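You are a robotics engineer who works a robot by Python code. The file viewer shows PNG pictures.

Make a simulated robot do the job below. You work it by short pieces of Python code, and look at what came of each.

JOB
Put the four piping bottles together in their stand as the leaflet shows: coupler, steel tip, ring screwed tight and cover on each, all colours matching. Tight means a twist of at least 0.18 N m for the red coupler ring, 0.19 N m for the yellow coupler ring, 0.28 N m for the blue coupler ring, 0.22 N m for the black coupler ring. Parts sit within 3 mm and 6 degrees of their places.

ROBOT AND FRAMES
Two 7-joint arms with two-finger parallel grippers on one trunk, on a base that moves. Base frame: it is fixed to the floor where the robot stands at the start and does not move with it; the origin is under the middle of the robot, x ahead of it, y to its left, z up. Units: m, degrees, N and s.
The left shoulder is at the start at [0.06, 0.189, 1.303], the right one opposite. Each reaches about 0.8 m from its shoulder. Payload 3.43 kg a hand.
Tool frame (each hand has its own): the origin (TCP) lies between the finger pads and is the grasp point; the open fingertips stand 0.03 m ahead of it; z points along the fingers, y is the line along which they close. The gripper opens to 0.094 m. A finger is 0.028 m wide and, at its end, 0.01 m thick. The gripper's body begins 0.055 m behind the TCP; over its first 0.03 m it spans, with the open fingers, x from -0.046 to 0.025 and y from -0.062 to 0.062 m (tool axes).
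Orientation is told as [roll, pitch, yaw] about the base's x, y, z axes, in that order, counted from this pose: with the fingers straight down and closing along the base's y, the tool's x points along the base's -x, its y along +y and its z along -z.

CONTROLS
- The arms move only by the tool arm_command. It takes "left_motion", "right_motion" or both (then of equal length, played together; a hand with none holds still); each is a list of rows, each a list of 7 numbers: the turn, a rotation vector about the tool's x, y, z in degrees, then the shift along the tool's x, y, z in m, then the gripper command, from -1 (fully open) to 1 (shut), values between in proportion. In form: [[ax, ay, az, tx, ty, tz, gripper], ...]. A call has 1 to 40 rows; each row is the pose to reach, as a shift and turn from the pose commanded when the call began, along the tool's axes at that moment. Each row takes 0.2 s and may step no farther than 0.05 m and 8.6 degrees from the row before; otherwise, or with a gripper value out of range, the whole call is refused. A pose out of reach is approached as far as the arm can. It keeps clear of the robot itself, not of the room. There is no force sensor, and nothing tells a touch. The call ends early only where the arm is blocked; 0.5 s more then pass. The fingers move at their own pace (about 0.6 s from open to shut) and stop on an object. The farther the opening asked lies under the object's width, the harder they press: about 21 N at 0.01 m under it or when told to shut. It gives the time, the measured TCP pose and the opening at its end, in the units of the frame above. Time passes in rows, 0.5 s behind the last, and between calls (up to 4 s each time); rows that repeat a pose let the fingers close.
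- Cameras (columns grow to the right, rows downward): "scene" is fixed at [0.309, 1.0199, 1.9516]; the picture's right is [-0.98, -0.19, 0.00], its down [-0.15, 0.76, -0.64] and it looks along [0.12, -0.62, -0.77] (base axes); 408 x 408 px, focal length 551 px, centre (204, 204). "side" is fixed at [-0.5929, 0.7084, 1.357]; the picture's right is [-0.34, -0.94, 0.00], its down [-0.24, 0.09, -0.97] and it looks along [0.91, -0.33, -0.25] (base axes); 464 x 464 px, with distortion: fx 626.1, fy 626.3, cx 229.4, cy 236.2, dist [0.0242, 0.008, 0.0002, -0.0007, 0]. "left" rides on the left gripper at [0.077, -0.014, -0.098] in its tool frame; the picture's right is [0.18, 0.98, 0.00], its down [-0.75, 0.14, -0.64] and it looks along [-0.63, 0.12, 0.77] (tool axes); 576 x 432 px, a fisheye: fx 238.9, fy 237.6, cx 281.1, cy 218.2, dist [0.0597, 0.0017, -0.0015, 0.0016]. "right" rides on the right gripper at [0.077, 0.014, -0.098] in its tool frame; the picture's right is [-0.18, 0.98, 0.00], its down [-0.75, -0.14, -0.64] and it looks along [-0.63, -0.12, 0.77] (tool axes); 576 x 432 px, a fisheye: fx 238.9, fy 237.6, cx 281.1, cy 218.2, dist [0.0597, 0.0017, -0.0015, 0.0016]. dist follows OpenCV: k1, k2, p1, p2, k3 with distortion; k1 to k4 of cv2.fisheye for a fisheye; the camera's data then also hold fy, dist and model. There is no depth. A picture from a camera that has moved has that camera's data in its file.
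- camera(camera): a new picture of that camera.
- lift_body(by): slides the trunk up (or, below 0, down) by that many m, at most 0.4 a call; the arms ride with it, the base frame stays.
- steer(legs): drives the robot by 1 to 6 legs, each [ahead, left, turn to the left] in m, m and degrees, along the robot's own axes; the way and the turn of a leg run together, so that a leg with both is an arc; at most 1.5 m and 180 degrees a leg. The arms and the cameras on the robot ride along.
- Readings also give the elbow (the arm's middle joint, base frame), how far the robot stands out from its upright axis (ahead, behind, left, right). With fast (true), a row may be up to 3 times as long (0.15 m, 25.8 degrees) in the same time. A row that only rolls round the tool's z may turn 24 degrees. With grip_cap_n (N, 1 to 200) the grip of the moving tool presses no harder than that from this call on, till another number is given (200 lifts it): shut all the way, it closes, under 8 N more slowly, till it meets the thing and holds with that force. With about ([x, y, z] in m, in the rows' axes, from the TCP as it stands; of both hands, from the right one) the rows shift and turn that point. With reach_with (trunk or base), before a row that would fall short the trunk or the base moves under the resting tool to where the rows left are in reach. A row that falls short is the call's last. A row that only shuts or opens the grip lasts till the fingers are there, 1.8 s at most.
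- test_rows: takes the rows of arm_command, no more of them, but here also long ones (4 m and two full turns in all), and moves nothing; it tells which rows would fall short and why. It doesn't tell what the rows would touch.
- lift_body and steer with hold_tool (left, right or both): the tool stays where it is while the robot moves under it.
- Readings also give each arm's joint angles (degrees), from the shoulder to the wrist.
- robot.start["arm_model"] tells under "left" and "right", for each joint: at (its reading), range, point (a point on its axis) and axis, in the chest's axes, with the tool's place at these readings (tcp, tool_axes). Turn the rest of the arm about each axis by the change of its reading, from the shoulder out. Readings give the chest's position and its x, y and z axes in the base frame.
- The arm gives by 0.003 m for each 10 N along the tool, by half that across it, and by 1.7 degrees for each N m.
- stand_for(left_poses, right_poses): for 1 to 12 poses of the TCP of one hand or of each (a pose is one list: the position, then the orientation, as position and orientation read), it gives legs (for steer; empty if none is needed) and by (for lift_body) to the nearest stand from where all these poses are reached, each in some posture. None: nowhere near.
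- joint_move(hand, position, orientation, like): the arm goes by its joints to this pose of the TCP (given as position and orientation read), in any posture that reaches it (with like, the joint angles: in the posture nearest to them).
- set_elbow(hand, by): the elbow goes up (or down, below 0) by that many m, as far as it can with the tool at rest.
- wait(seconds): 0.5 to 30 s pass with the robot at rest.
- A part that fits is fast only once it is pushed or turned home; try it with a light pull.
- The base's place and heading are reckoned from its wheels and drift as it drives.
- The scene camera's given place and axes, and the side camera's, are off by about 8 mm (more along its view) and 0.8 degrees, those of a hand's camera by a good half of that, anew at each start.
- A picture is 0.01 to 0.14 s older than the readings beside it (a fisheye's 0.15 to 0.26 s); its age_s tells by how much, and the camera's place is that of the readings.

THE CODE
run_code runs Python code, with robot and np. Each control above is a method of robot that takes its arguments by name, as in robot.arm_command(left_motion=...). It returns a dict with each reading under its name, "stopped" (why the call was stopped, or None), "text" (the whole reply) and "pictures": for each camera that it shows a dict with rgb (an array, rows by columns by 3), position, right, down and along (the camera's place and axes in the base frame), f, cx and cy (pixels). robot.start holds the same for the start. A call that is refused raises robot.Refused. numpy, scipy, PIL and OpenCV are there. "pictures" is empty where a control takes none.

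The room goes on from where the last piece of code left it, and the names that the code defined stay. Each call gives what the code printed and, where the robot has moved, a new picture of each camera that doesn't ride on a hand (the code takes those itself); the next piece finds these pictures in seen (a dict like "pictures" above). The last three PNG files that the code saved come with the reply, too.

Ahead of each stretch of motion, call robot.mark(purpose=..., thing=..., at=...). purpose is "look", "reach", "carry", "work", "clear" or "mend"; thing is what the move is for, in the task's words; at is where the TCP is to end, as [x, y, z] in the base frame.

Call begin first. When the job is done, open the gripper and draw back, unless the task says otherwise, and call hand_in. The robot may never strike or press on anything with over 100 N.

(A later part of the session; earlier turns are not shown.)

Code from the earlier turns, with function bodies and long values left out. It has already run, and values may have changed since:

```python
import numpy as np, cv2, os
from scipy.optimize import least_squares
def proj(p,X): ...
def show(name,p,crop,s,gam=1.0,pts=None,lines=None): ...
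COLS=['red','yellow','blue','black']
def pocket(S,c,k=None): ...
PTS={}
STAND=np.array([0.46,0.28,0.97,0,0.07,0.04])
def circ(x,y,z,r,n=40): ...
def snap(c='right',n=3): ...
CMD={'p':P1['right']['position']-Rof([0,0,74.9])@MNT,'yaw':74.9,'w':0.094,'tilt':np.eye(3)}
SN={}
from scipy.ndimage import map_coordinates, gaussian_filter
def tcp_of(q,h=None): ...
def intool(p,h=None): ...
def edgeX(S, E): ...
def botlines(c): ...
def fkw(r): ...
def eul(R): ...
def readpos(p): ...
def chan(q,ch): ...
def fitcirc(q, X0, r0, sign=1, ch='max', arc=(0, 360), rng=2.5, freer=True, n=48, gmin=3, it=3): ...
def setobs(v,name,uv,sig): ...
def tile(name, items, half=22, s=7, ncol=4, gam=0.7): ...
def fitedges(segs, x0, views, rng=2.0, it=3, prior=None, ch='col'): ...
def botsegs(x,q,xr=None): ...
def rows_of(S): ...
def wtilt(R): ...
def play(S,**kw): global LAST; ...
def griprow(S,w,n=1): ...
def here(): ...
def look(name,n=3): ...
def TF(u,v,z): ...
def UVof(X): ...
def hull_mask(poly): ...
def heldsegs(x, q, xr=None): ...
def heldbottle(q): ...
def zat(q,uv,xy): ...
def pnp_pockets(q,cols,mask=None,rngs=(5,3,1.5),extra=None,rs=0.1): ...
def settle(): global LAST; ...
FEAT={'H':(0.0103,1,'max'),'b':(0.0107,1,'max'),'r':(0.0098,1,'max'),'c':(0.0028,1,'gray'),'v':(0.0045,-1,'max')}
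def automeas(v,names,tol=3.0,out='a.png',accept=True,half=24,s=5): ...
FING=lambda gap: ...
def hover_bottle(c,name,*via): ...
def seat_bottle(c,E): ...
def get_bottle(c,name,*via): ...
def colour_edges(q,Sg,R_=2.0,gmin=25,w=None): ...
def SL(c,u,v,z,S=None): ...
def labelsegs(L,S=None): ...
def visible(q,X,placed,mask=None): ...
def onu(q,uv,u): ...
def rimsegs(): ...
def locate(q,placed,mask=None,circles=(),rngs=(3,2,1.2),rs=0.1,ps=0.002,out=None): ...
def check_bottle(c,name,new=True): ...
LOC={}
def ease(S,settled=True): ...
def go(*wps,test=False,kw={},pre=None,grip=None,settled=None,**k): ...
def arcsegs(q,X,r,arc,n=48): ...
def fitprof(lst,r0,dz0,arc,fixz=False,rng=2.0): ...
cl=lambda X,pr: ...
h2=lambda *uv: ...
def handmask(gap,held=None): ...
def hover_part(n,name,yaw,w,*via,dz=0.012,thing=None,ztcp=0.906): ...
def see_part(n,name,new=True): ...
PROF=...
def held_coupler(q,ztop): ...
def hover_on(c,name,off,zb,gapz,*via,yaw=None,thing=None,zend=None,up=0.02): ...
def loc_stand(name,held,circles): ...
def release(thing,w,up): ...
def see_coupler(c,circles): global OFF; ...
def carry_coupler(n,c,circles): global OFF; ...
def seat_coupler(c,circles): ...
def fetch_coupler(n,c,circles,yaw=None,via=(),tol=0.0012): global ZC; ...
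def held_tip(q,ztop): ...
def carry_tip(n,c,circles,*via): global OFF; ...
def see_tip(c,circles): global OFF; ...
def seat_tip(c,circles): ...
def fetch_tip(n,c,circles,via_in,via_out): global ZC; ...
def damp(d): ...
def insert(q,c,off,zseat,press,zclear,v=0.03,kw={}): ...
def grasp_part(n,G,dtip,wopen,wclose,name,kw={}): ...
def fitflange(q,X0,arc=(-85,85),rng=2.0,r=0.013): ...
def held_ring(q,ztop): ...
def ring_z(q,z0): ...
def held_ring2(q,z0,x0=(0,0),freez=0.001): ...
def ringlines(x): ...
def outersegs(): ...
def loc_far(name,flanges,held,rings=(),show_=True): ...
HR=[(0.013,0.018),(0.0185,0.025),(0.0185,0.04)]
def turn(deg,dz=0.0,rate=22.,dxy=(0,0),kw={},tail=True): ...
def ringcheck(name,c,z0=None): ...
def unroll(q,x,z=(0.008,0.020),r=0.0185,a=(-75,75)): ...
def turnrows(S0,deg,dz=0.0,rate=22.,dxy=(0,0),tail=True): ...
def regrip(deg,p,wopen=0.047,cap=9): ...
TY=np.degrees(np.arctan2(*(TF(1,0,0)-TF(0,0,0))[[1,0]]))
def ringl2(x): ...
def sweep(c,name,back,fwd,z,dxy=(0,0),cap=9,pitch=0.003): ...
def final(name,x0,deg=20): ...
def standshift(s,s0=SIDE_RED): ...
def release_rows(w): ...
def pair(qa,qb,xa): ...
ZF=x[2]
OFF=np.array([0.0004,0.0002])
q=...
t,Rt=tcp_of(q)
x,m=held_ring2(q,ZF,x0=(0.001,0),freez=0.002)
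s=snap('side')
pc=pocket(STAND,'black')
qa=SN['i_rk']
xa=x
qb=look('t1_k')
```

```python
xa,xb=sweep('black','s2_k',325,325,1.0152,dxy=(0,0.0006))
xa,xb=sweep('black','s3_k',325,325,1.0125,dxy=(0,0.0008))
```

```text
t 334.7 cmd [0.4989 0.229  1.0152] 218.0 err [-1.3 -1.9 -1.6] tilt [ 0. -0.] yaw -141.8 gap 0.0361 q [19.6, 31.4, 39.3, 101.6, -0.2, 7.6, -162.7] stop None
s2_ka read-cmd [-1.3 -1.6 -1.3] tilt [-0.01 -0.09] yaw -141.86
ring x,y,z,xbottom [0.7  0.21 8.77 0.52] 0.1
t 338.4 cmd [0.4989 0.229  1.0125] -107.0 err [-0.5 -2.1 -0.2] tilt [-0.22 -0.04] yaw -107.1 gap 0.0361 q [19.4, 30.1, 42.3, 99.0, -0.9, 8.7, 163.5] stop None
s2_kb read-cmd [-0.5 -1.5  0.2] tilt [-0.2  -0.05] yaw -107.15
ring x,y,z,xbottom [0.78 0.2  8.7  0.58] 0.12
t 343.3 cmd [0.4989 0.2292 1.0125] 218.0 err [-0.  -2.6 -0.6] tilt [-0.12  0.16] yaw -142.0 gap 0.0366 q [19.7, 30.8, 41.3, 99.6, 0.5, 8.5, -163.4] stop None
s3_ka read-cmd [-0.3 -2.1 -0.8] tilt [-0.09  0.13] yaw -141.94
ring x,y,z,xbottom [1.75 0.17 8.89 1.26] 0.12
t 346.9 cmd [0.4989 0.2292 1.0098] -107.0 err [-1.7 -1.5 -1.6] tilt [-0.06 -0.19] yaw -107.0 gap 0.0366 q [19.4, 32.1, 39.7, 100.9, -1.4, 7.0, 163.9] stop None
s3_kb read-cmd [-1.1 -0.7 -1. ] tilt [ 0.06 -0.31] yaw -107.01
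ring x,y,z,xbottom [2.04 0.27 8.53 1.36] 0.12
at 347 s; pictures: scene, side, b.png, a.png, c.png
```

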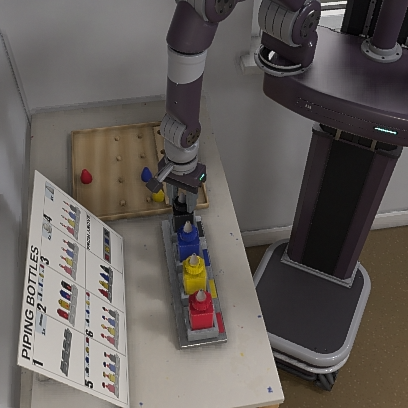

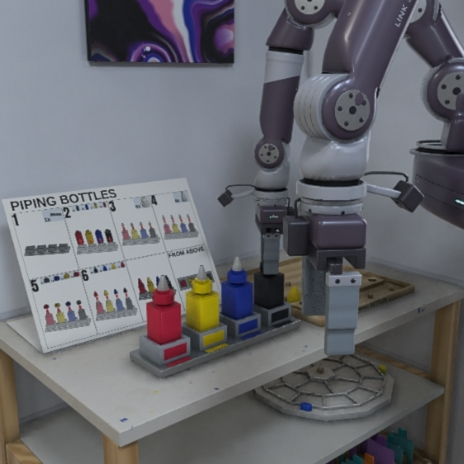

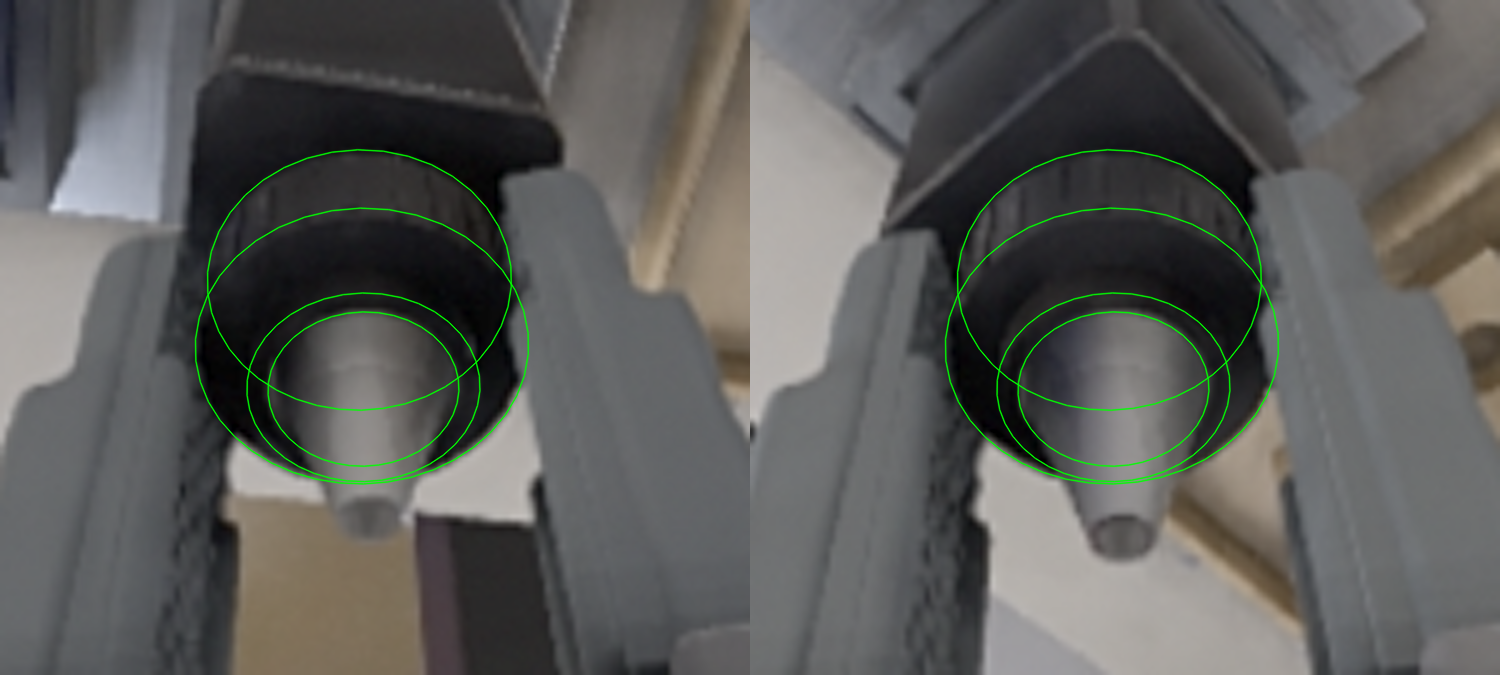

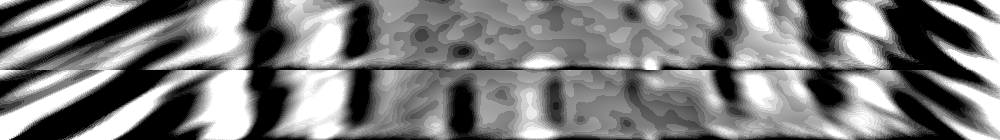

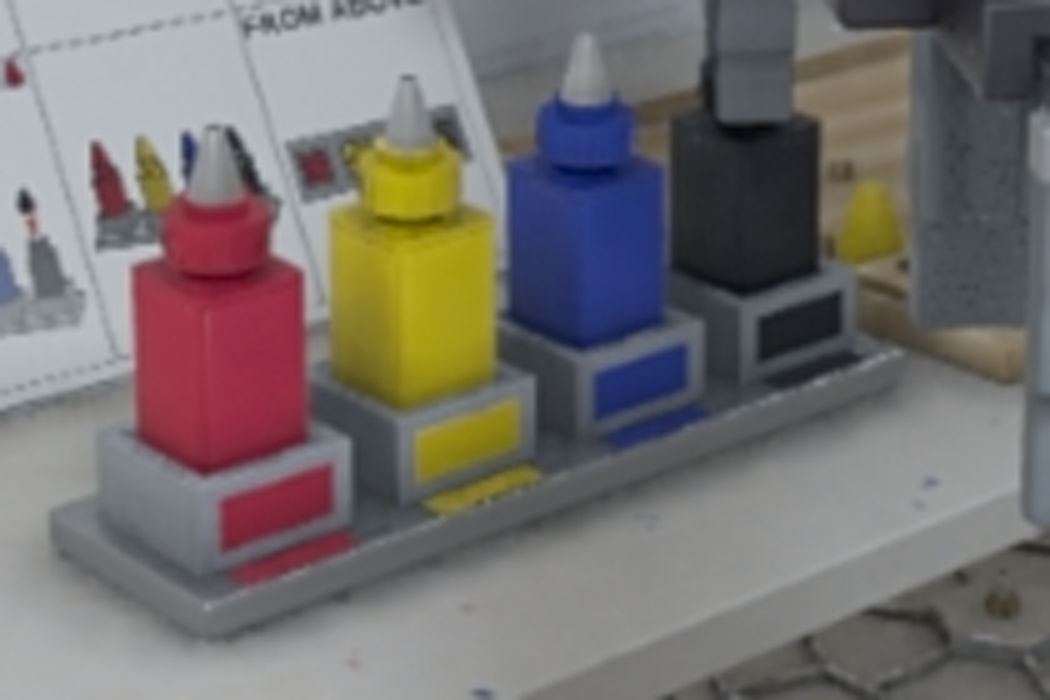

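```python
xa,xb=sweep('black','s4_k',250,143,1.0098,dxy=(0.0003,0.001),pitch=0.0025)
```

```text
t 351.6 cmd [0.4992 0.2294 1.0098] 143.0 err [-2.  -2.  -1.7] tilt [-0.26 -0.18] yaw 143.0 gap 0.0355 q [19.5, 35.1, 34.7, 104.2, -1.6, 5.9, -86.0] stop None
s4_ka read-cmd [-1.6 -1.7 -1.4] tilt [-0.25 -0.11] yaw 143.1
ring x,y,z,xbottom [2.25 0.3  8.17 1.65] 0.18
t 353.9 cmd [0.4992 0.2294 1.0088] -0.0 err [-1.6 -3.2 -1.2] tilt [-0.3 -0. ] yaw 0.1 gap 0.0367 q [19.5, 34.8, 35.6, 103.3, 0.0, 6.5, 55.2] stop None
s4_kb read-cmd [-1.  -1.9 -0.6] tilt [-0.19  0.21] yaw 0.12
ring x,y,z,xbottom [0.53 0.24 8.84 0.18] 0.12
at 354 s; pictures: scene, side, b.png, a.png, c.png
```

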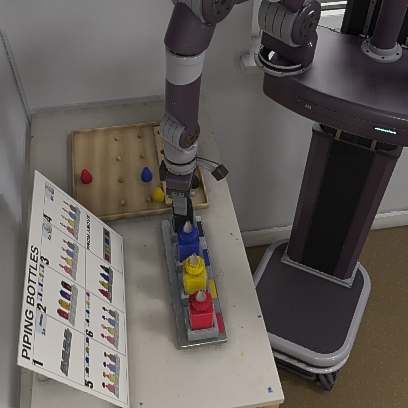

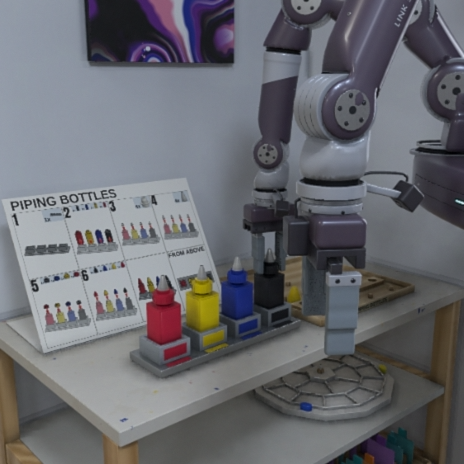

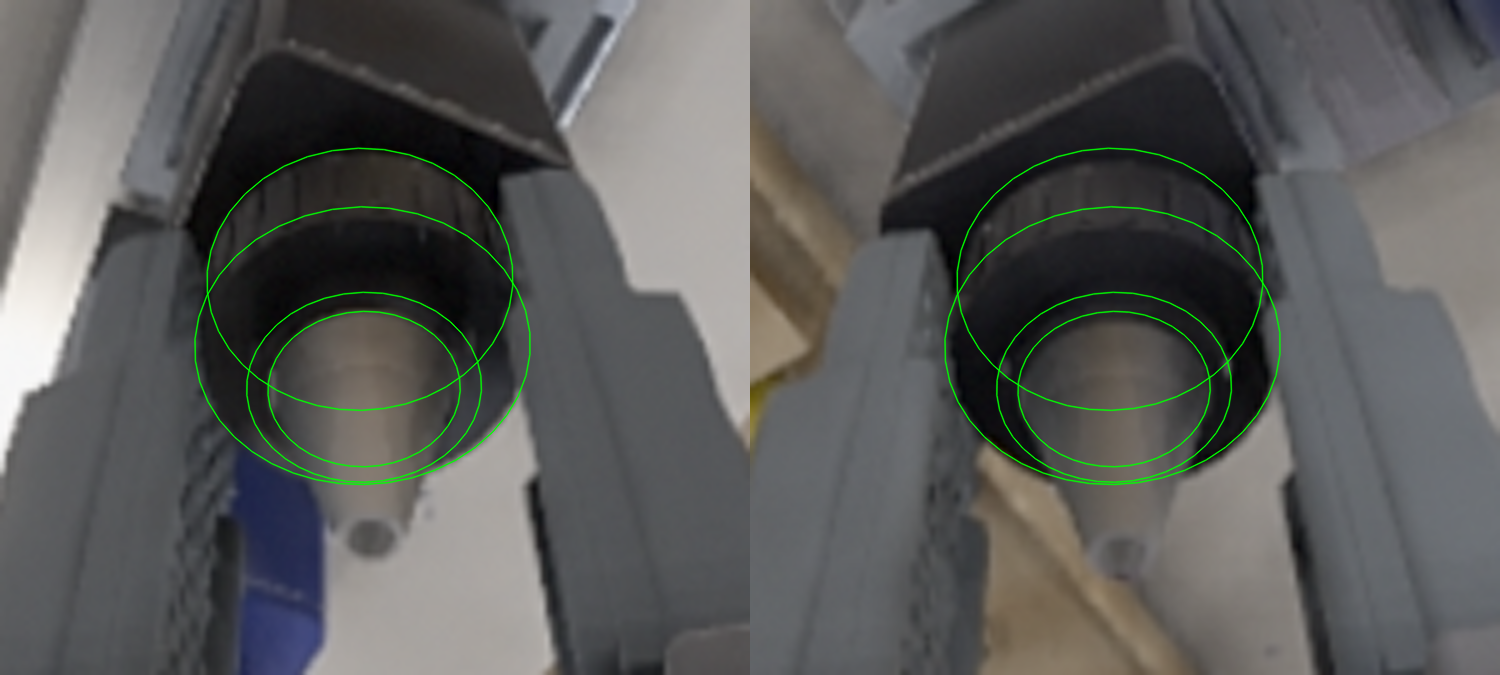

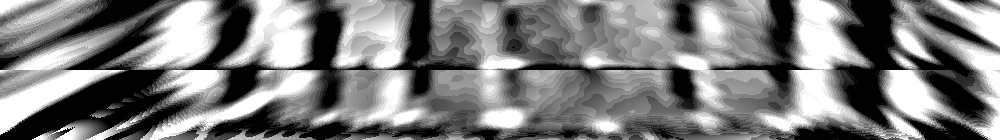

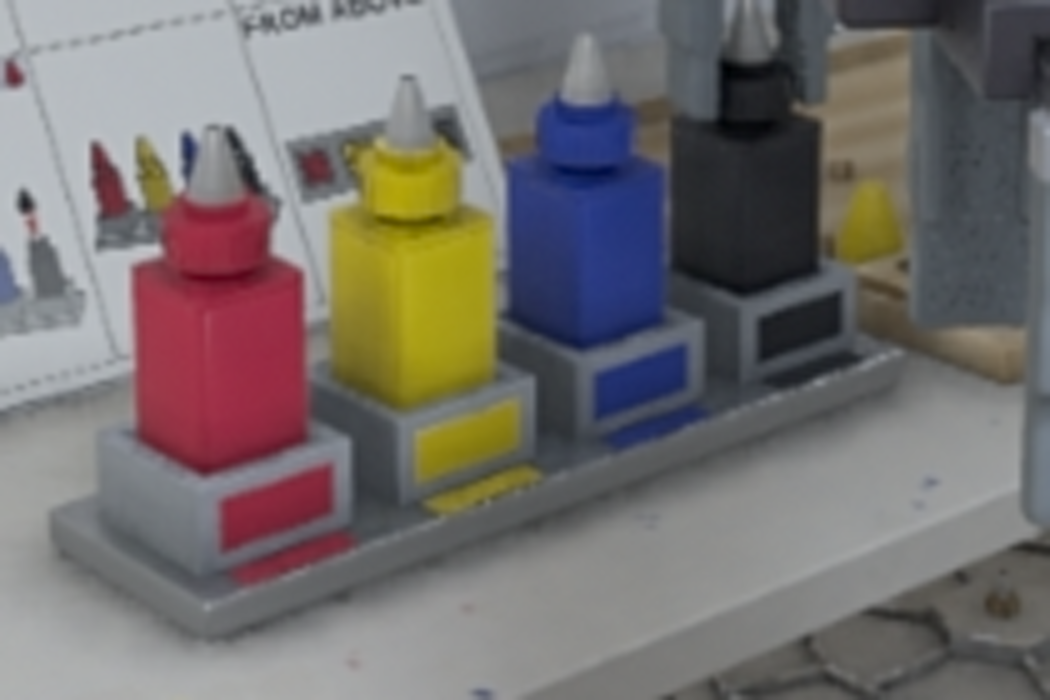

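```python
s=final('s4_k',xb,deg=20); standshift(s)
```

```text
t 355.5 cmd [0.4992 0.2294 1.0088] -20.0 err [-1.2 -3.3 -1.1] tilt [0.03 0.09] yaw -19.5 gap 0.0356 q [19.8, 34.6, 35.8, 103.3, 1.2, 6.2, 73.4] stop None
s4_kf read-cmd [-1.4 -1.9 -1.3] tilt [0.09 0.14] yaw -19.47
ring x,y,z,xbottom [0.61 0.28 9.19 0.31] 0.14
lag 0.53
stand shift px [(0.987, [-0.03999999910593033, 0.15000000596046448]), (0.995, [-0.05999999865889549, 0.019999999552965164])]
at 355 s; pictures: scene, side, a.png, b.png, c.png
```

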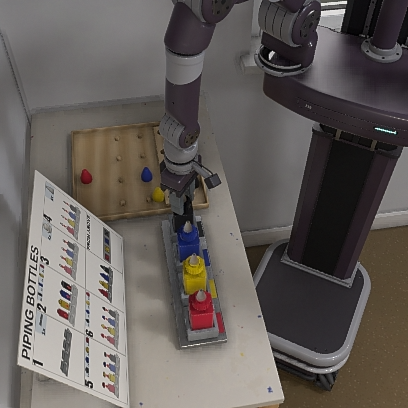

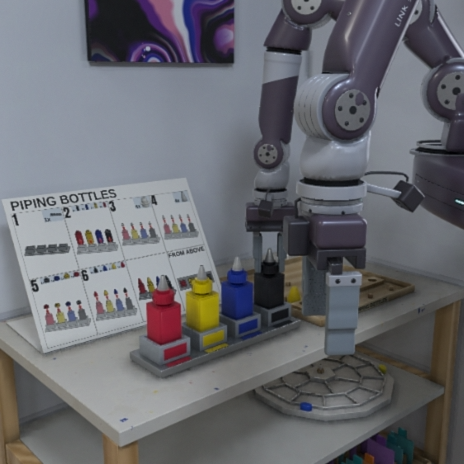

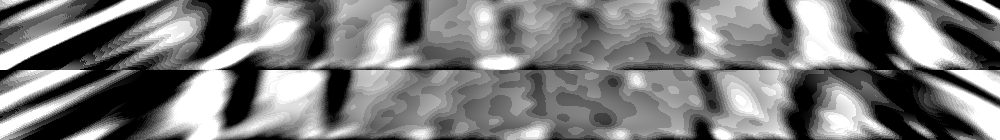

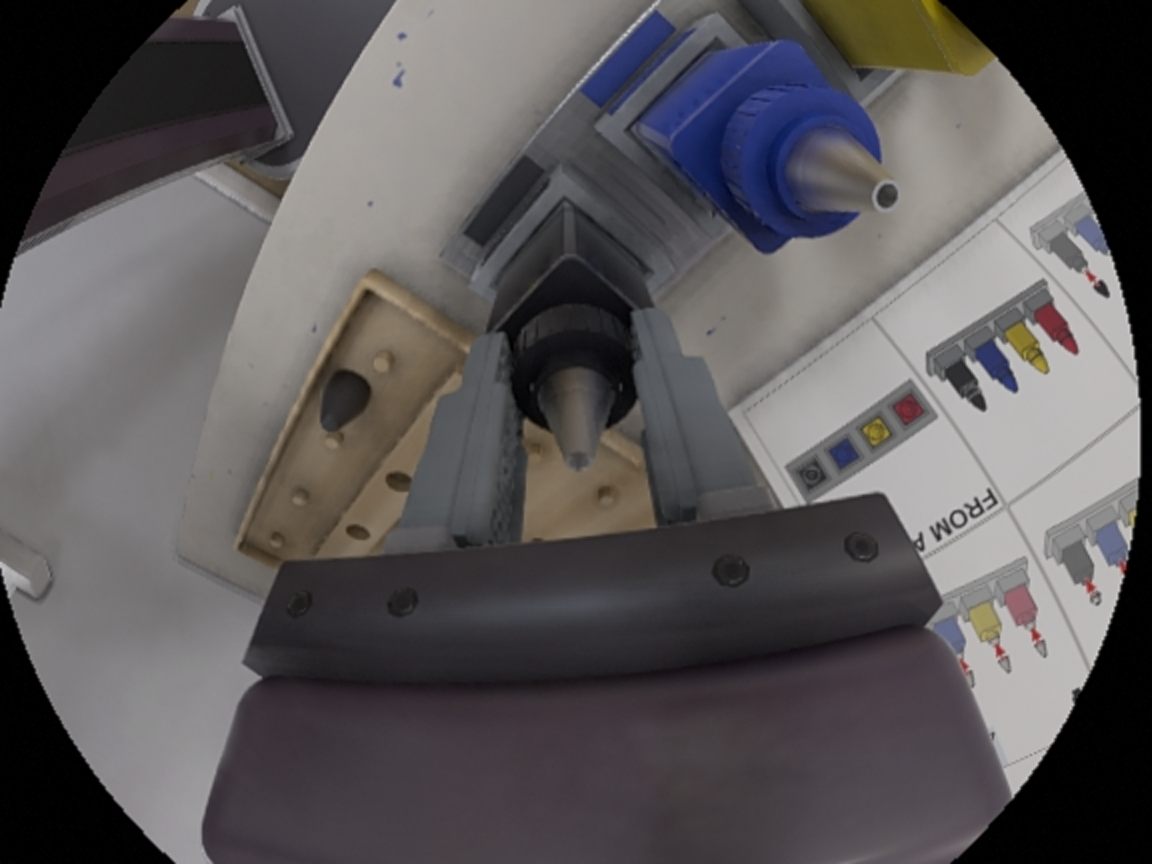

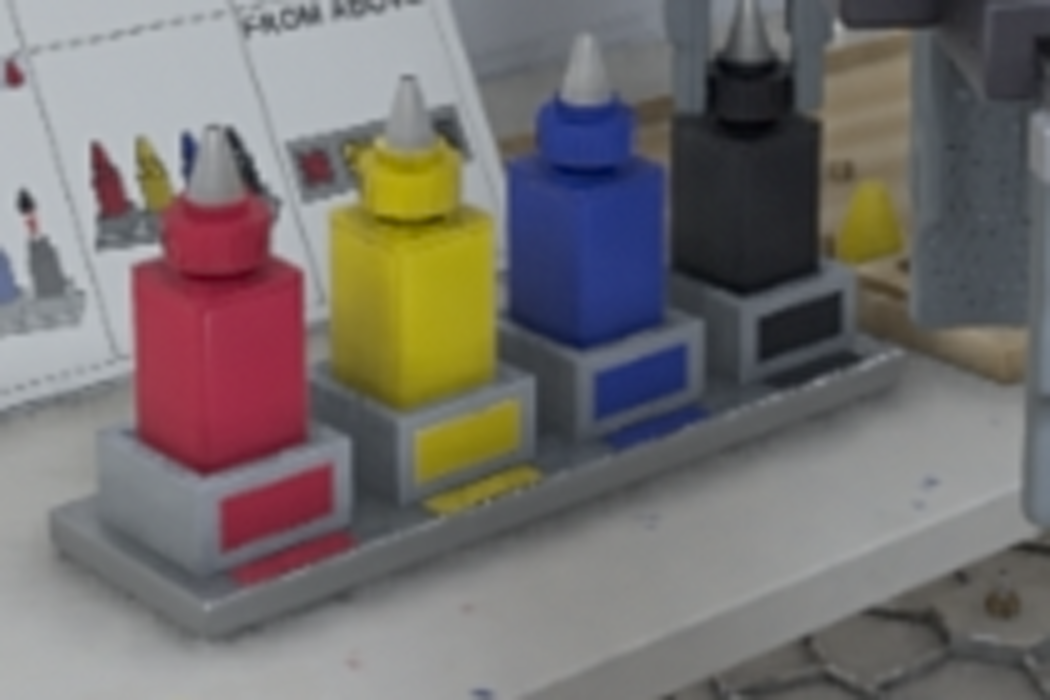

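```python
print(PROF['v'],FEAT['v'],[ (k,PTS[k].round(4)) for k in PTS if k[0]=='v'])
release('black coupler ring',0.048,0.056)
G=hover_part('v_red','h_vr',TY,0.044,dict(p=TF(0.62,-0.04,1.062),b=0.06),thing='red cover',ztcp=0.899)
q=LOC['h_vr']; show('b.png',q,(0,0,576,432),2,0.8)
```

```text
[(0.0057, 0), (0.0148, -0.036)] (0.0056, -1, 'max') [('v_black', array([0.5039, 0.0648, 0.901 ])), ('v_blue', array([0.6316, 0.0649, 0.9008])), ('v_red', array([0.785 , 0.1016, 0.9017])), ('v_yellow', array([0.5852, 0.1271, 0.9018]))]
t 357.2 cmd [0.4992 0.2294 1.0648] -20.0 err [-1.5 -1.6 -1.9] tilt [0.07 0.19] yaw -20.0 gap 0.0475 q [19.8, 25.6, 32.7, 108.8, 0.5, 12.9, 74.6] stop None
t 360.8 cmd [0.785  0.1016 0.9437] 20.1 err [-1.5 -1.5 -0.4] tilt [ 0.03 -0.09] yaw 19.9 gap 0.0442 q [58.9, 69.0, 17.8, 60.8, 0.1, 32.2, -4.0] stop None
h_vr read-cmd [-1.  -1.3 -1. ] tilt [ 0.1  -0.04] yaw 19.96
locate tcp [0.784  0.1003 0.9427] -read [0. 0. 0.] -cmd [-1.  -1.3 -1. ] [ 0.08 -0.07 19.96] n 0 [] med 0.0
v_red moved [ 0.25 -0.06  0.  ] r 6.09 rms 0.25 in tool [-1.59  0.71 41.03]
at 361 s; pictures: scene, side, a.png, b.png
```

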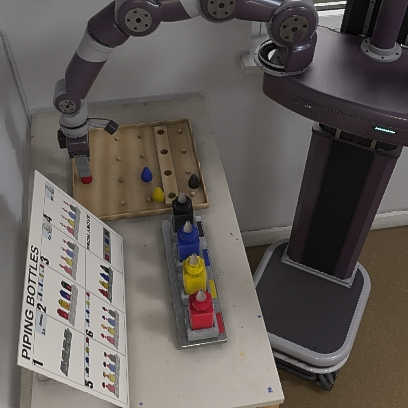

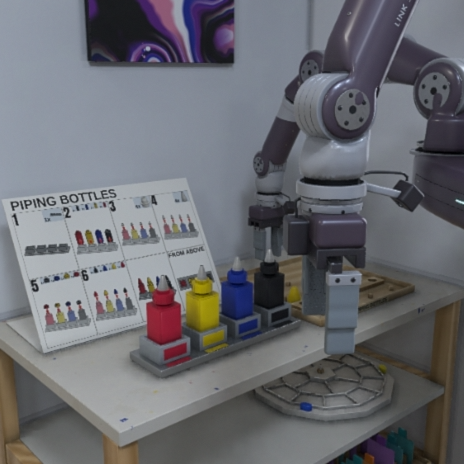

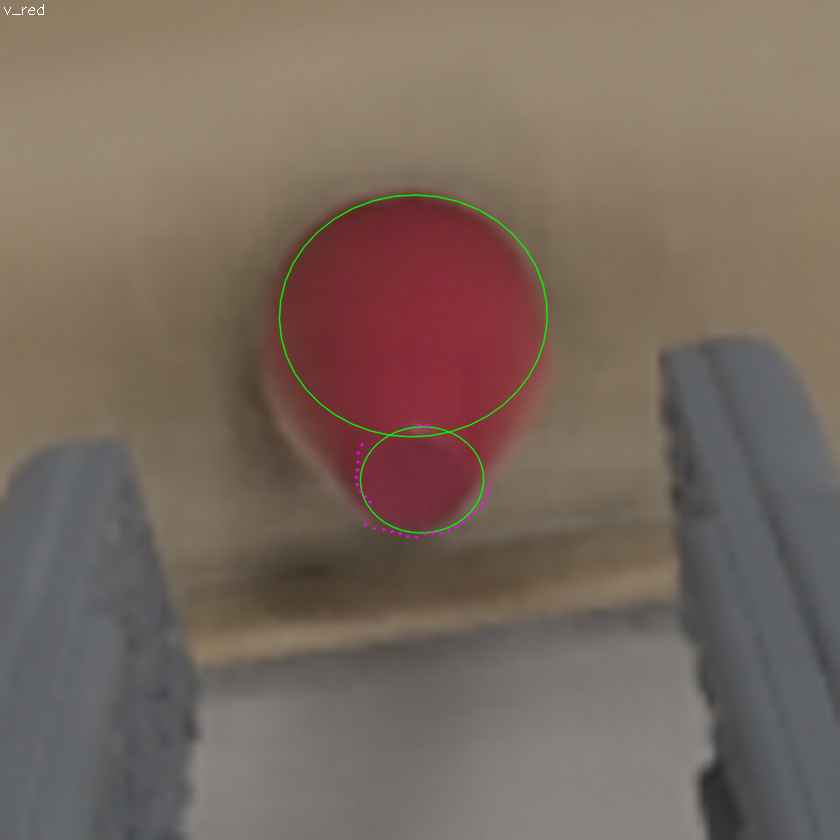

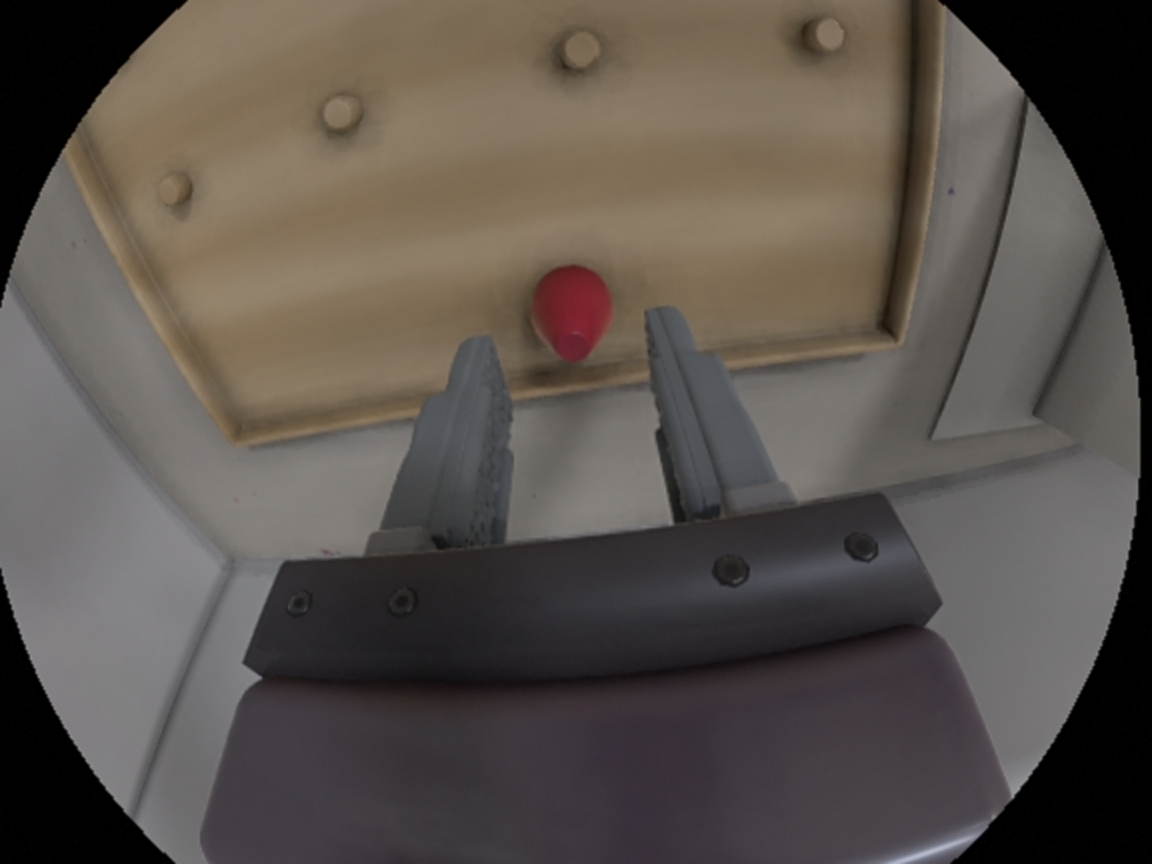

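```python
from scipy.spatial import ConvexHull
def revpts(X,prof,tilt=(0,0),sgn=1,n=72):
    a=np.linspace(0,2*np.pi,n,endpoint=False); P=[]
    for r,z in prof: P.append(np.c_[X[0]+tilt[0]*z+r*np.cos(a),X[1]+tilt[1]*z+r*np.sin(a),X[2]+sgn*(z-r*(tilt[0]*np.cos(a)+tilt[1]*np.sin(a)))])
    return np.vstack(P)
def hulleq(q,P):
    uv=proj(q,P); H=ConvexHull(uv); return uv[H.vertices],H.equations
def silmeas(q,P,rng,mask=None,step=2.0,thr=40):
    V,E=hulleq(q,P); V=np.vstack([V,V[:1]]); s=np.r_[0,np.cumsum(np.linalg.norm(np.diff(V,axis=0),axis=1))]; ss=np.arange(0,s[-1],step)
    f=lambda t:np.c_[np.interp(t%s[-1],s,V[:,0]),np.interp(t%s[-1],s,V[:,1])]
    uv=f(ss); t=f(ss+1)-f(ss-1); t/=np.linalg.norm(t,axis=1)[:,None]; nn=np.c_[t[:,1],-t[:,0]]
    ts=np.arange(-rng-0.5,rng+0.51,0.0625); G=0
    for c in range(3):
        pr=0
        for o in(-0.8,0,0.8):
            u=uv[:,None]+ts[None,:,None]*nn[:,None]+o*t[:,None]-0.5; pr=pr+map_coordinates(q['rgb'][...,c].astype(float),[u[...,1],u[...,0]],order=3,mode='nearest')/3
        G=G+(pr[:,16:]-pr[:,:-16])**2
    k=G.argmax(1); ok=(k>0)&(k<G.shape[1]-1)&(G.max(1)>thr); m=uv+ts[8:-8][k][:,None]*nn
    if mask is not None: ok&=mask(m)
    return m[ok]
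def silres(q,P,m):
    V,E=hulleq(q,P); return (m@E[:,:2].T+E[:,2]).max(1)
def vprof(p): return [(p[0],0),(p[1],p[2]),(p[3],p[4])]
VS=[('h_vr','v_red'),('h_rk','v_blue'),('h_rk','v_yellow'),('h_rb','v_blue'),('o_rk','v_yellow'),('o_rk','v_black'),('o_rb','v_black')]
y=np.r_[0.0148,0.0148,0.009,0.0057,0.036,np.zeros(2*len(VS))]
base=lambda y,i:np.r_[PTS[VS[i][1]][:2]+y[5+2*i:7+2*i],0.8652]
for it in range(4):
    M=[silmeas(LOC[v],revpts(base(y,i),vprof(y)),(3,2,1.5,1.2)[it],handmask(SN[v]['read']['right_finger_gap'])) for i,(v,n) in enumerate(VS)]
    r=least_squares(lambda y:np.concatenate([silres(LOC[v],revpts(base(y,i),vprof(y)),M[i]) for i,(v,n) in enumerate(VS)]),y,loss='cauchy',f_scale=0.3,x_scale=0.001,diff_step=None); y=r.x
print((y*1e3).round(2),np.sqrt(np.median(r.fun**2)))
VP=vprof(y)
tile('a.png',[(LOC[v],base(y,i)+[0,0,0.016],[circ(*base(y,i)[:2],0.8652+z,rr) for rr,z in VP],n,M[i]) for i,(v,n) in enumerate(VS)],half=36,s=6,ncol=4)
```

```text
[ 1.482e+01  1.498e+01  1.269e+01  5.380e+00  3.694e+01  3.200e-01
 -1.130e+00  6.200e-01 -1.150e+00  1.180e+00 -1.590e+00 -1.000e-02
 -1.000e+00  3.100e-01 -1.700e-01  4.300e-01  5.300e-01  3.700e-01
  4.800e-01] 0.11033196203827064
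at 361 s; pictures: a.png
```

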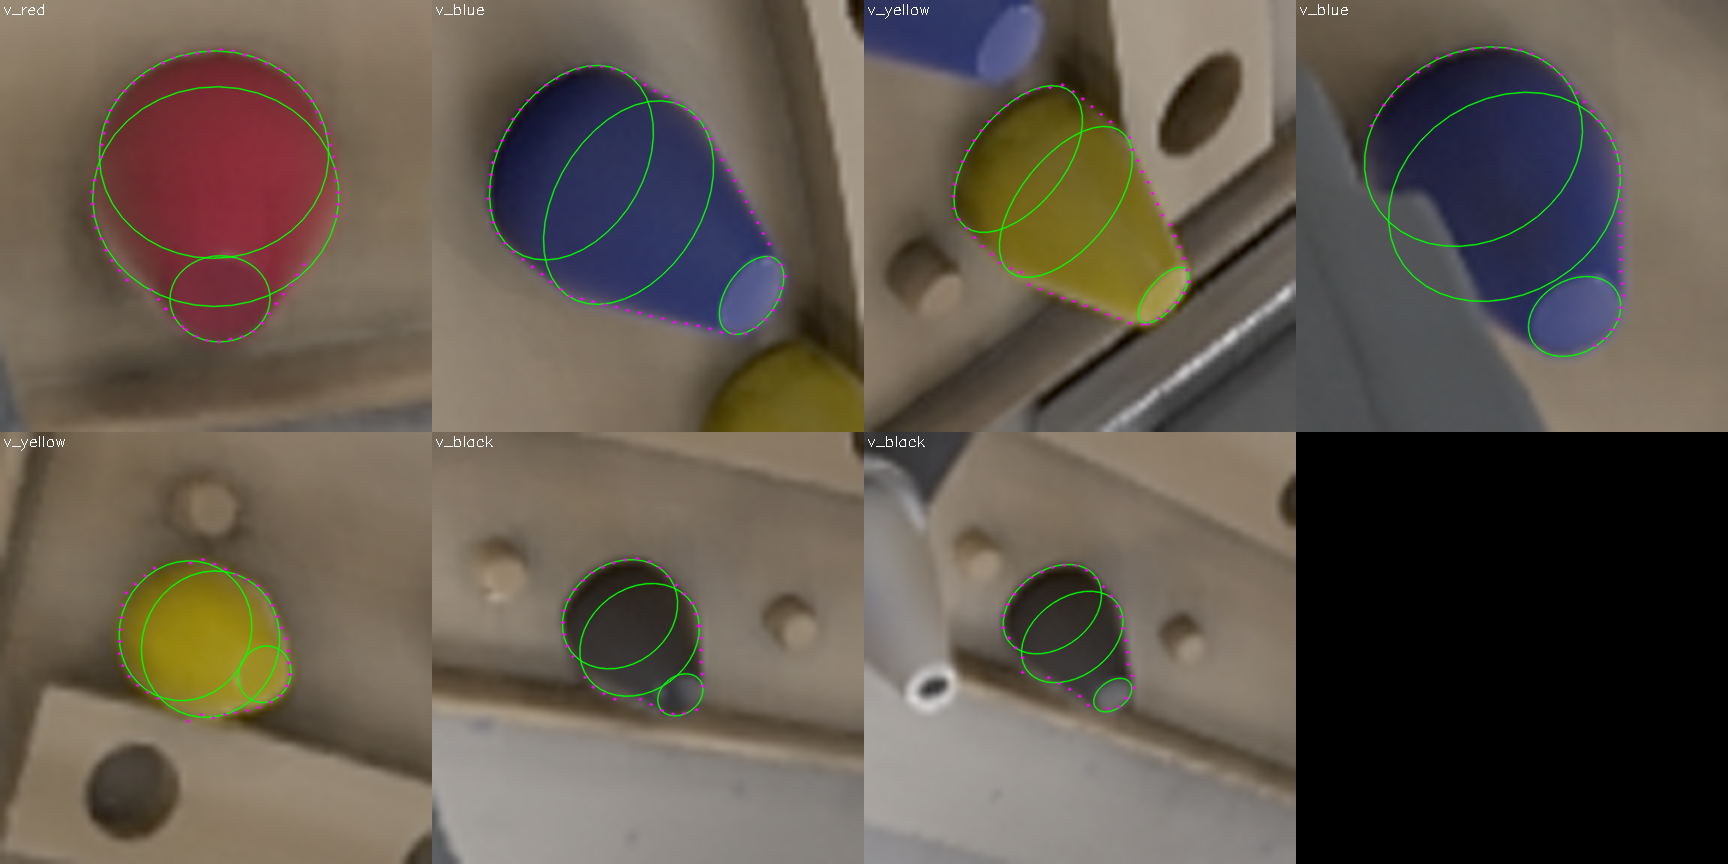

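```python
for n,k,x0 in [('h_rb','r_blue',(-0.0005,0.0007)),('h_rk','r_black',(-0.003,0)),('h_ry','r_yellow',(-0.0016,0.002))]:
    held_ring2(LOC[n],0.0415,x0=x0,freez=0.003)
def coverfit(q,x0,mask=None,freez=0.002,tilt=False,rngs=(3,2,1.2),thr=40):
    # in tool frame: x0 = bottom centre (x,y,z); tool z points down
    qt=intool(q); x=np.r_[x0,0,0]; P=lambda y:revpts(y[:3],VP,y[3:5],-1)
    for rg in rngs:
        m=silmeas(qt,P(x),rg,mask,thr=thr)
        r=least_squares(lambda y:np.r_[silres(qt,P(y),m),(y[2]-x0[2])/freez*0.2,y[3:5]/(0.03 if tilt else 1e-4)*0.2],x,loss='cauchy',f_scale=0.3,x_scale=[1e-3]*3+[0.02]*2); x=r.x
    print('cover bottom in tool',(x[:3]*1e3).round(2),'tilt',np.degrees(x[3:]).round(2),'n',len(m),'rms',np.sqrt(np.median(r.fun**2)).round(2)); return x,m
def vlines(x): return [circ(x[0]+x[3]*z,x[1]+x[4]*z,x[2]-z,r) for r,z in VP]
x,m=coverfit(q,np.array([-0.0016,0,0.0775]),freez=0.005)
t,Rt=tcp_of(q); print('floor by fit',t[2]-x[2])
```

```text
ring x,y,z,xbottom [-0.38  0.69 41.05 -0.47] 0.06
ring x,y,z,xbottom [-2.47 -0.13 40.86 -2.66] 0.07
ring x,y,z,xbottom [-0.7   2.08 39.94 -0.74] 0.13
cover bottom in tool [-1.5  -0.38 78.  ] tilt [0. 0.] n 66 rms 0.11
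floor by fit 0.8646818330852164
at 361 s; pictures: none, as the robot has not moved
```

```python
def coverG(name,n):
    q=LOC[name]; t,Rt=tcp_of(q); x0=(np.r_[PTS[n][:2],0.8652]-t)@Rt
    x,m=coverfit(q,x0,handmask(SN[name]['read']['right_finger_gap']),freez=0.0007); X=t+Rt@x[:3]; print('floor',X[2].round(4)); X[2]=0.902
    show('a.png',intool(q),(225,100,350,215),7,0.7,lines=vlines(x)); return X,t
def grasp_cover(n,G,name,ztcp=0.8995,wopen=0.040):
    Xt=grasp_part(n,G,0.902+0.03-ztcp,wopen,0.012,name)
    q=LOC[name]; x0=np.r_[Xt[0],0,Xt[2]+0.0368]
    x,m=coverfit(q,x0,handmask(LAST['right_finger_gap']),freez=0.002)
    show('a.png',intool(q),(215,120,365,255),6,0.7,lines=vlines(x)); return x
G=coverG('h_vr','v_red')
xv=grasp_cover('v_red',G,'g_vr')
```

```text
cover bottom in tool [-1.48 -0.38 77.95] tilt [0. 0.] n 66 rms 0.13
floor 0.8647
t 362.7 cmd [0.7856 0.1006 0.8995] 20.1 err [-1.3 -1.3 -1.3] tilt [-0.09 -0.03] yaw 19.9 gap 0.0295 q [59.0, 77.7, 16.3, 54.0, -0.1, 31.9, -3.8] stop None
g_vr read-cmd [-1.3 -0.4 -1.2] tilt [-0.08  0.03] yaw 19.87
locate tcp [0.7843 0.1002 0.8983] -read [0. 0. 0.] -cmd [-1.3 -0.4 -1.2] [-0.07  0.05 19.87] n 0 [] med 0.0
expected top in tool [-1.37 -0.07 -3.68]
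cover bottom in tool [-1.67  0.69 32.83] tilt [-0.  0.] n 58 rms 0.28
at 363 s; pictures: scene, side, a.png
```

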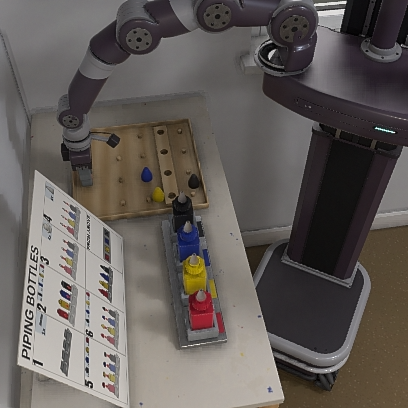

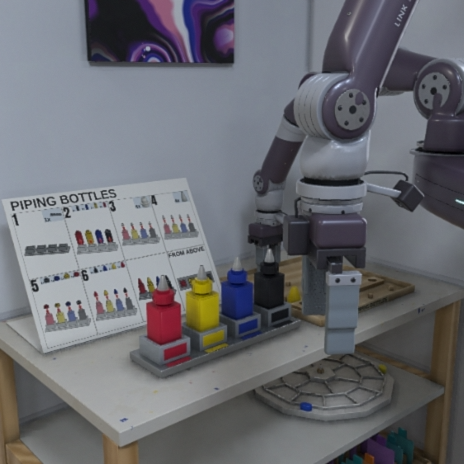

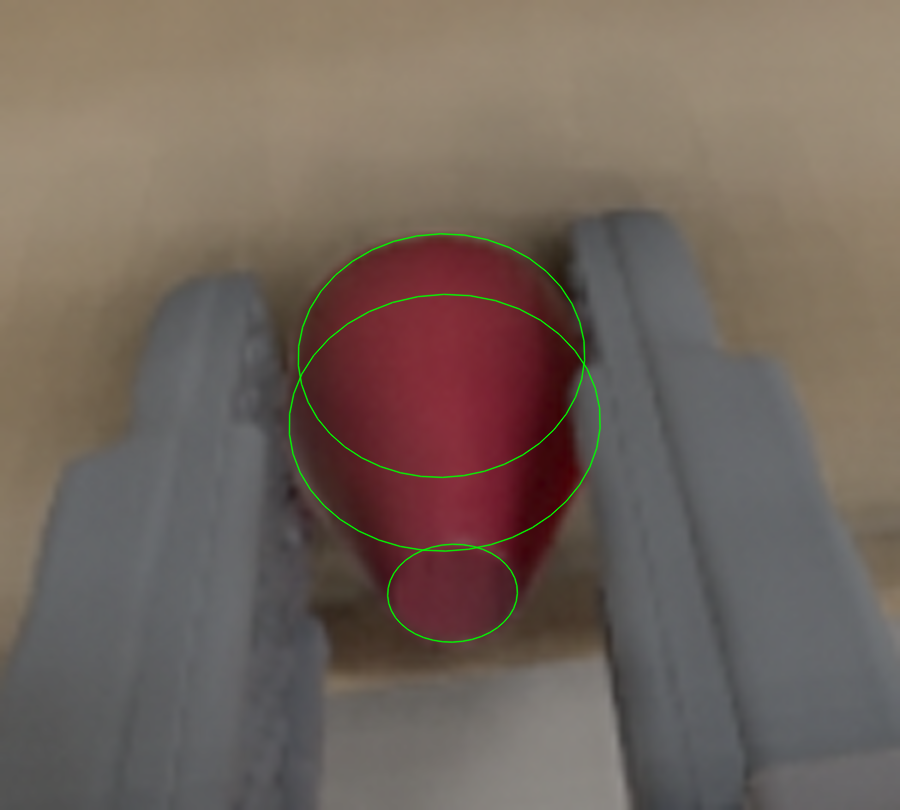

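```python
OFF=np.array([xv[0],0.0003]); ZB=xv[2]
q=hover_on('red','o_vr',OFF,ZB,0.041,dict(d=[0,0,0.045],v=0.12,b=0.015),dict(p=TF(0.60,-0.03,1.072),b=0.07),thing='red cover',zend=0.036,up=0.014)
HV=[(0.015,0.033),(0.015,0.02),(0.006,-0.005)]
q=loc_stand('o_vr',HV,[]); t,Rt=tcp_of(q)
xv2,m=coverfit(q,xv[:3],handmask(LAST['right_finger_gap']),freez=0.001)
print('neck in tool',((PTS['n_red']-t)@Rt*1e3).round(2))
N=PTS['n_red']
show('a.png',q,(225,90,350,235),7,0.7,lines=[circ(*N[:2],0.977,0.0184),circ(*N[:2],0.9918,0.0185),circ(*N[:2],0.9986,0.0124)])
show('b.png',q,(0,0,576,432),2,0.8)
```

```text
t 367.7 cmd [0.4105 0.4662 1.0595] 20.1 err [ 0.3  0.2 -0.4] tilt [-0.06 -0.13] yaw 19.9 gap 0.0295 q [-4.7, 56.0, 15.4, 64.4, -0.2, 44.2, 59.8] stop None
o_vr read-cmd [-0.1  1.5 -0.6] tilt [ 0.05 -0.13] yaw 19.85
locate tcp [0.4095 0.4681 1.0597] -read [-0.9  0.4  0.9] -cmd [-1.   1.9  0.2] [-0.07 -0.16 19.87] n 138 [('H1', [-0.1, 0.1]), ('H2', [-0.1, -0.2]), ('H3', [0.0, -0.1])] med 0.46
cover bottom in tool [-1.1   0.41 31.95] tilt [0. 0.] n 57 rms 0.3
neck in tool [-1.75 -1.7  74.06]
at 368 s; pictures: scene, side, a.png, b.png
```

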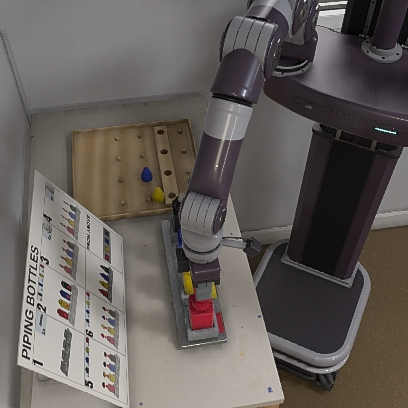

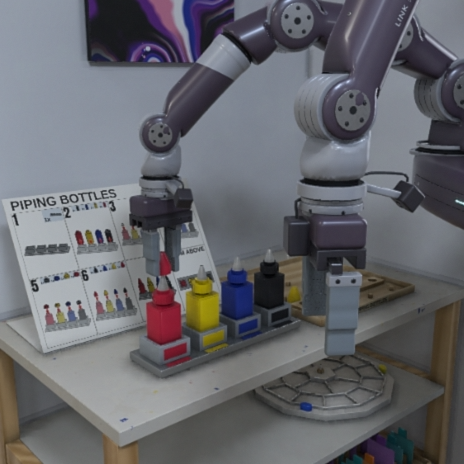

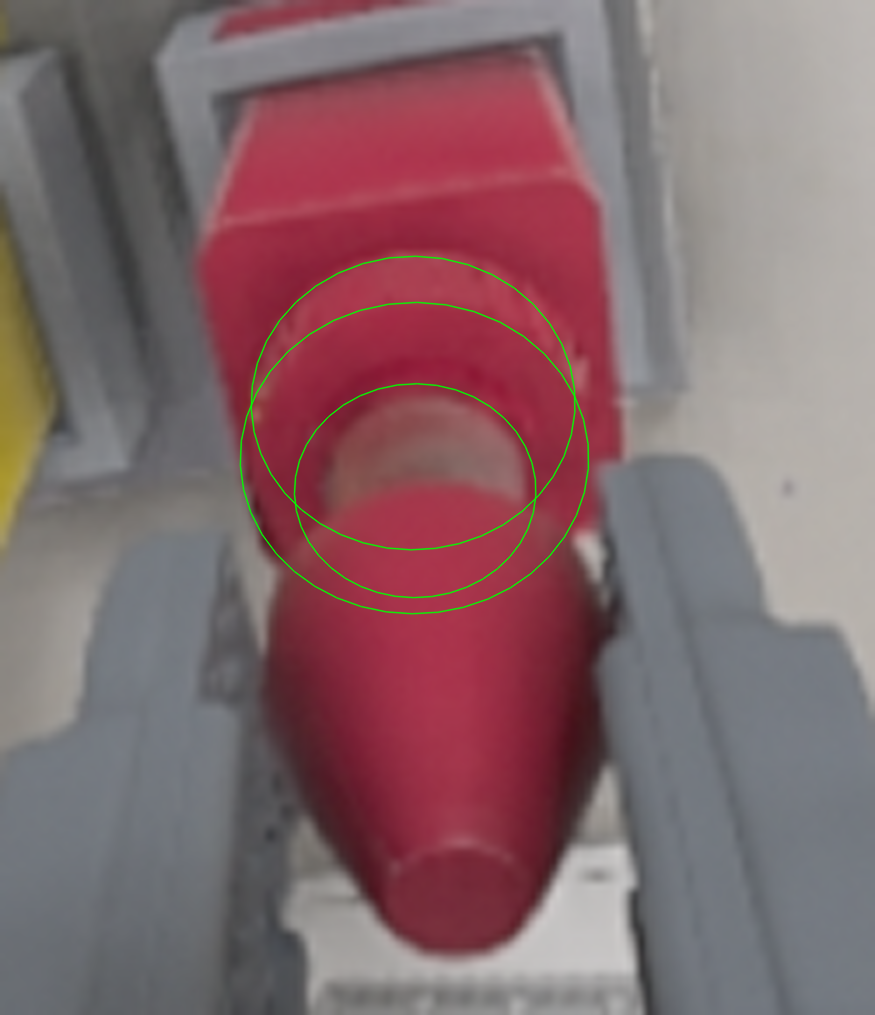

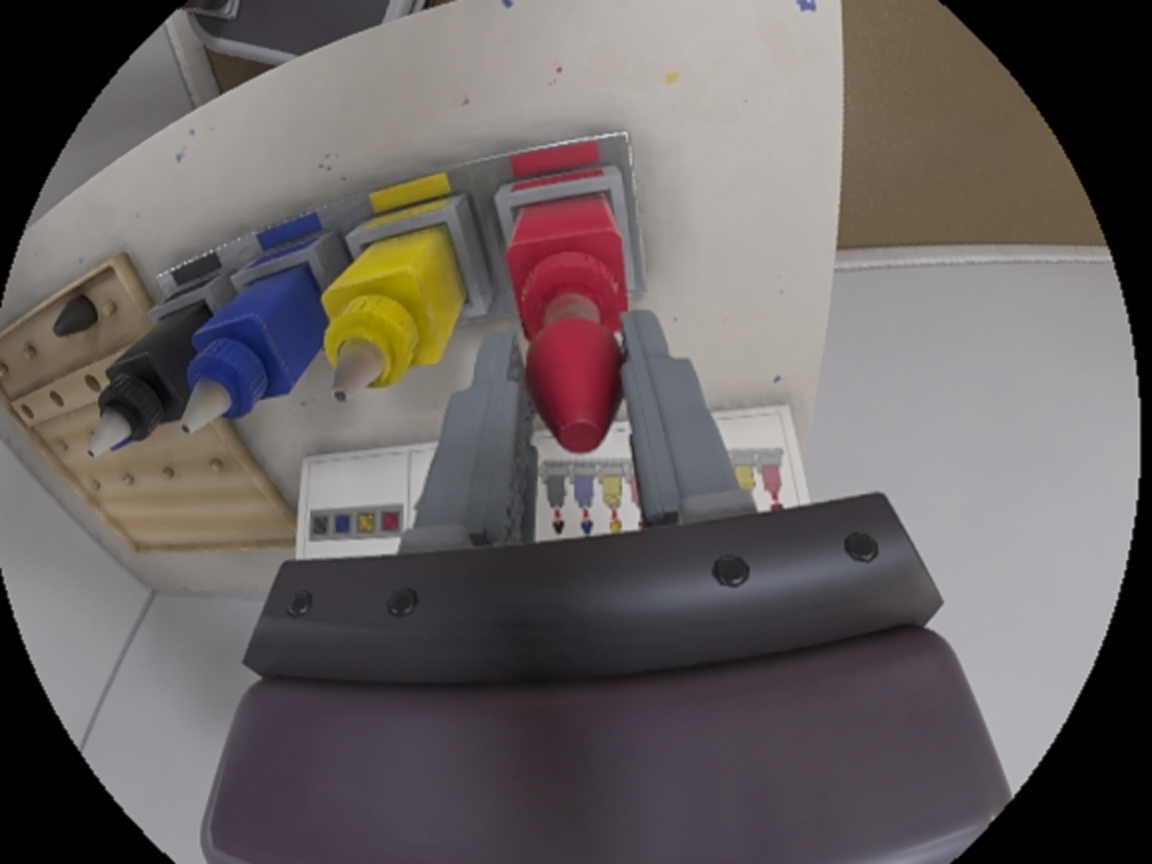

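```python
def seatfit(q,c,ztop=0.9982,freez=0.0003,own=True):
    N=PTS['n_'+c]
    def sg(x,q,xr=None):
        S=[arcsegs(q,np.array([x[0],x[1],x[2]]),0.01015,(-65,65),n=48),arcsegs(q,np.array([x[0],x[1],x[2]-0.0216]),0.0184,[(-55,55)],n=60)]
        if not own: S.append(arcsegs(q,np.array([x[0],x[1],x[2]-0.0068]),0.0185,[(120,140),(220,240)],n=90))
        return np.vstack(S)
    x,rms,m=fitedges(sg,[N[0],N[1],ztop],[q],rng=2.5,prior=lambda y:np.array([(y[2]-ztop)/freez*0.3]*6))
    print(c,'ring top',x.round(4),'moved',((x[:2]-N[:2])*1e3).round(2),'vs pocket',((x[:2]-pocket(STAND,c)[:2])*1e3).round(2),'rms',round(rms,2)); return x,m[0]
def seatlines(x): return [circ(x[0],x[1],x[2],0.01015),circ(x[0],x[1],x[2],0.0124),circ(x[0],x[1],x[2]-0.0065,0.0185),circ(x[0],x[1],x[2]-0.0216,0.0184)]
xr,m=seatfit(q,'red')
xy,my=seatfit(q,'yellow',freez=0.01,own=False)
q2=loc_stand('s4_bf',HR+[(0.004,-0.015)],[]); xy2,my2=seatfit(q2,'yellow',freez=0.01,own=False)
q3=loc_stand('s4_yf',HR+[(0.004,-0.015)],[]); xr3,mr3=seatfit(q3,'red',freez=0.01,own=False)
tile('a.png',[(q,xr,seatlines(xr),'red',m),(q,xy,seatlines(xy),'y',my),(q2,xy2,seatlines(xy2),'y',my2),(q3,xr3,seatlines(xr3),'r',mr3)],half=50,s=6,ncol=2)
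```

```text
red ring top [0.4112 0.4681 0.9982] moved [-0.68  1.02] vs pocket [0.01 0.26] rms 0.06
yellow ring top [0.4395 0.3889 0.9992] moved [-0.88  1.59] vs pocket [-1.    0.87] rms 0.07
locate tcp [0.4702 0.3085 1.0082] -read [ 0.5  0.8 -0.2] -cmd [ 0.3 -0.8 -0.3] [ -0.07  -0.23 -16.7 ] n 99 [] med 0.36
yellow ring top [0.4407 0.3877 0.9981] moved [0.39 0.44] vs pocket [ 0.28 -0.28] rms 0.22
locate tcp [0.4383 0.3872 1.0083] -read [-1.3  0.4  1.2] -cmd [-2.2 -0.8 -0.2] [0.27 0.   1.34] n 138 [('H3', [-0.3, -0.4])] med 0.47
red ring top [0.4106 0.4671 0.9984] moved [-1.29  0.06] vs pocket [-0.6  -0.71] rms 0.12
at 368 s; pictures: a.png
```

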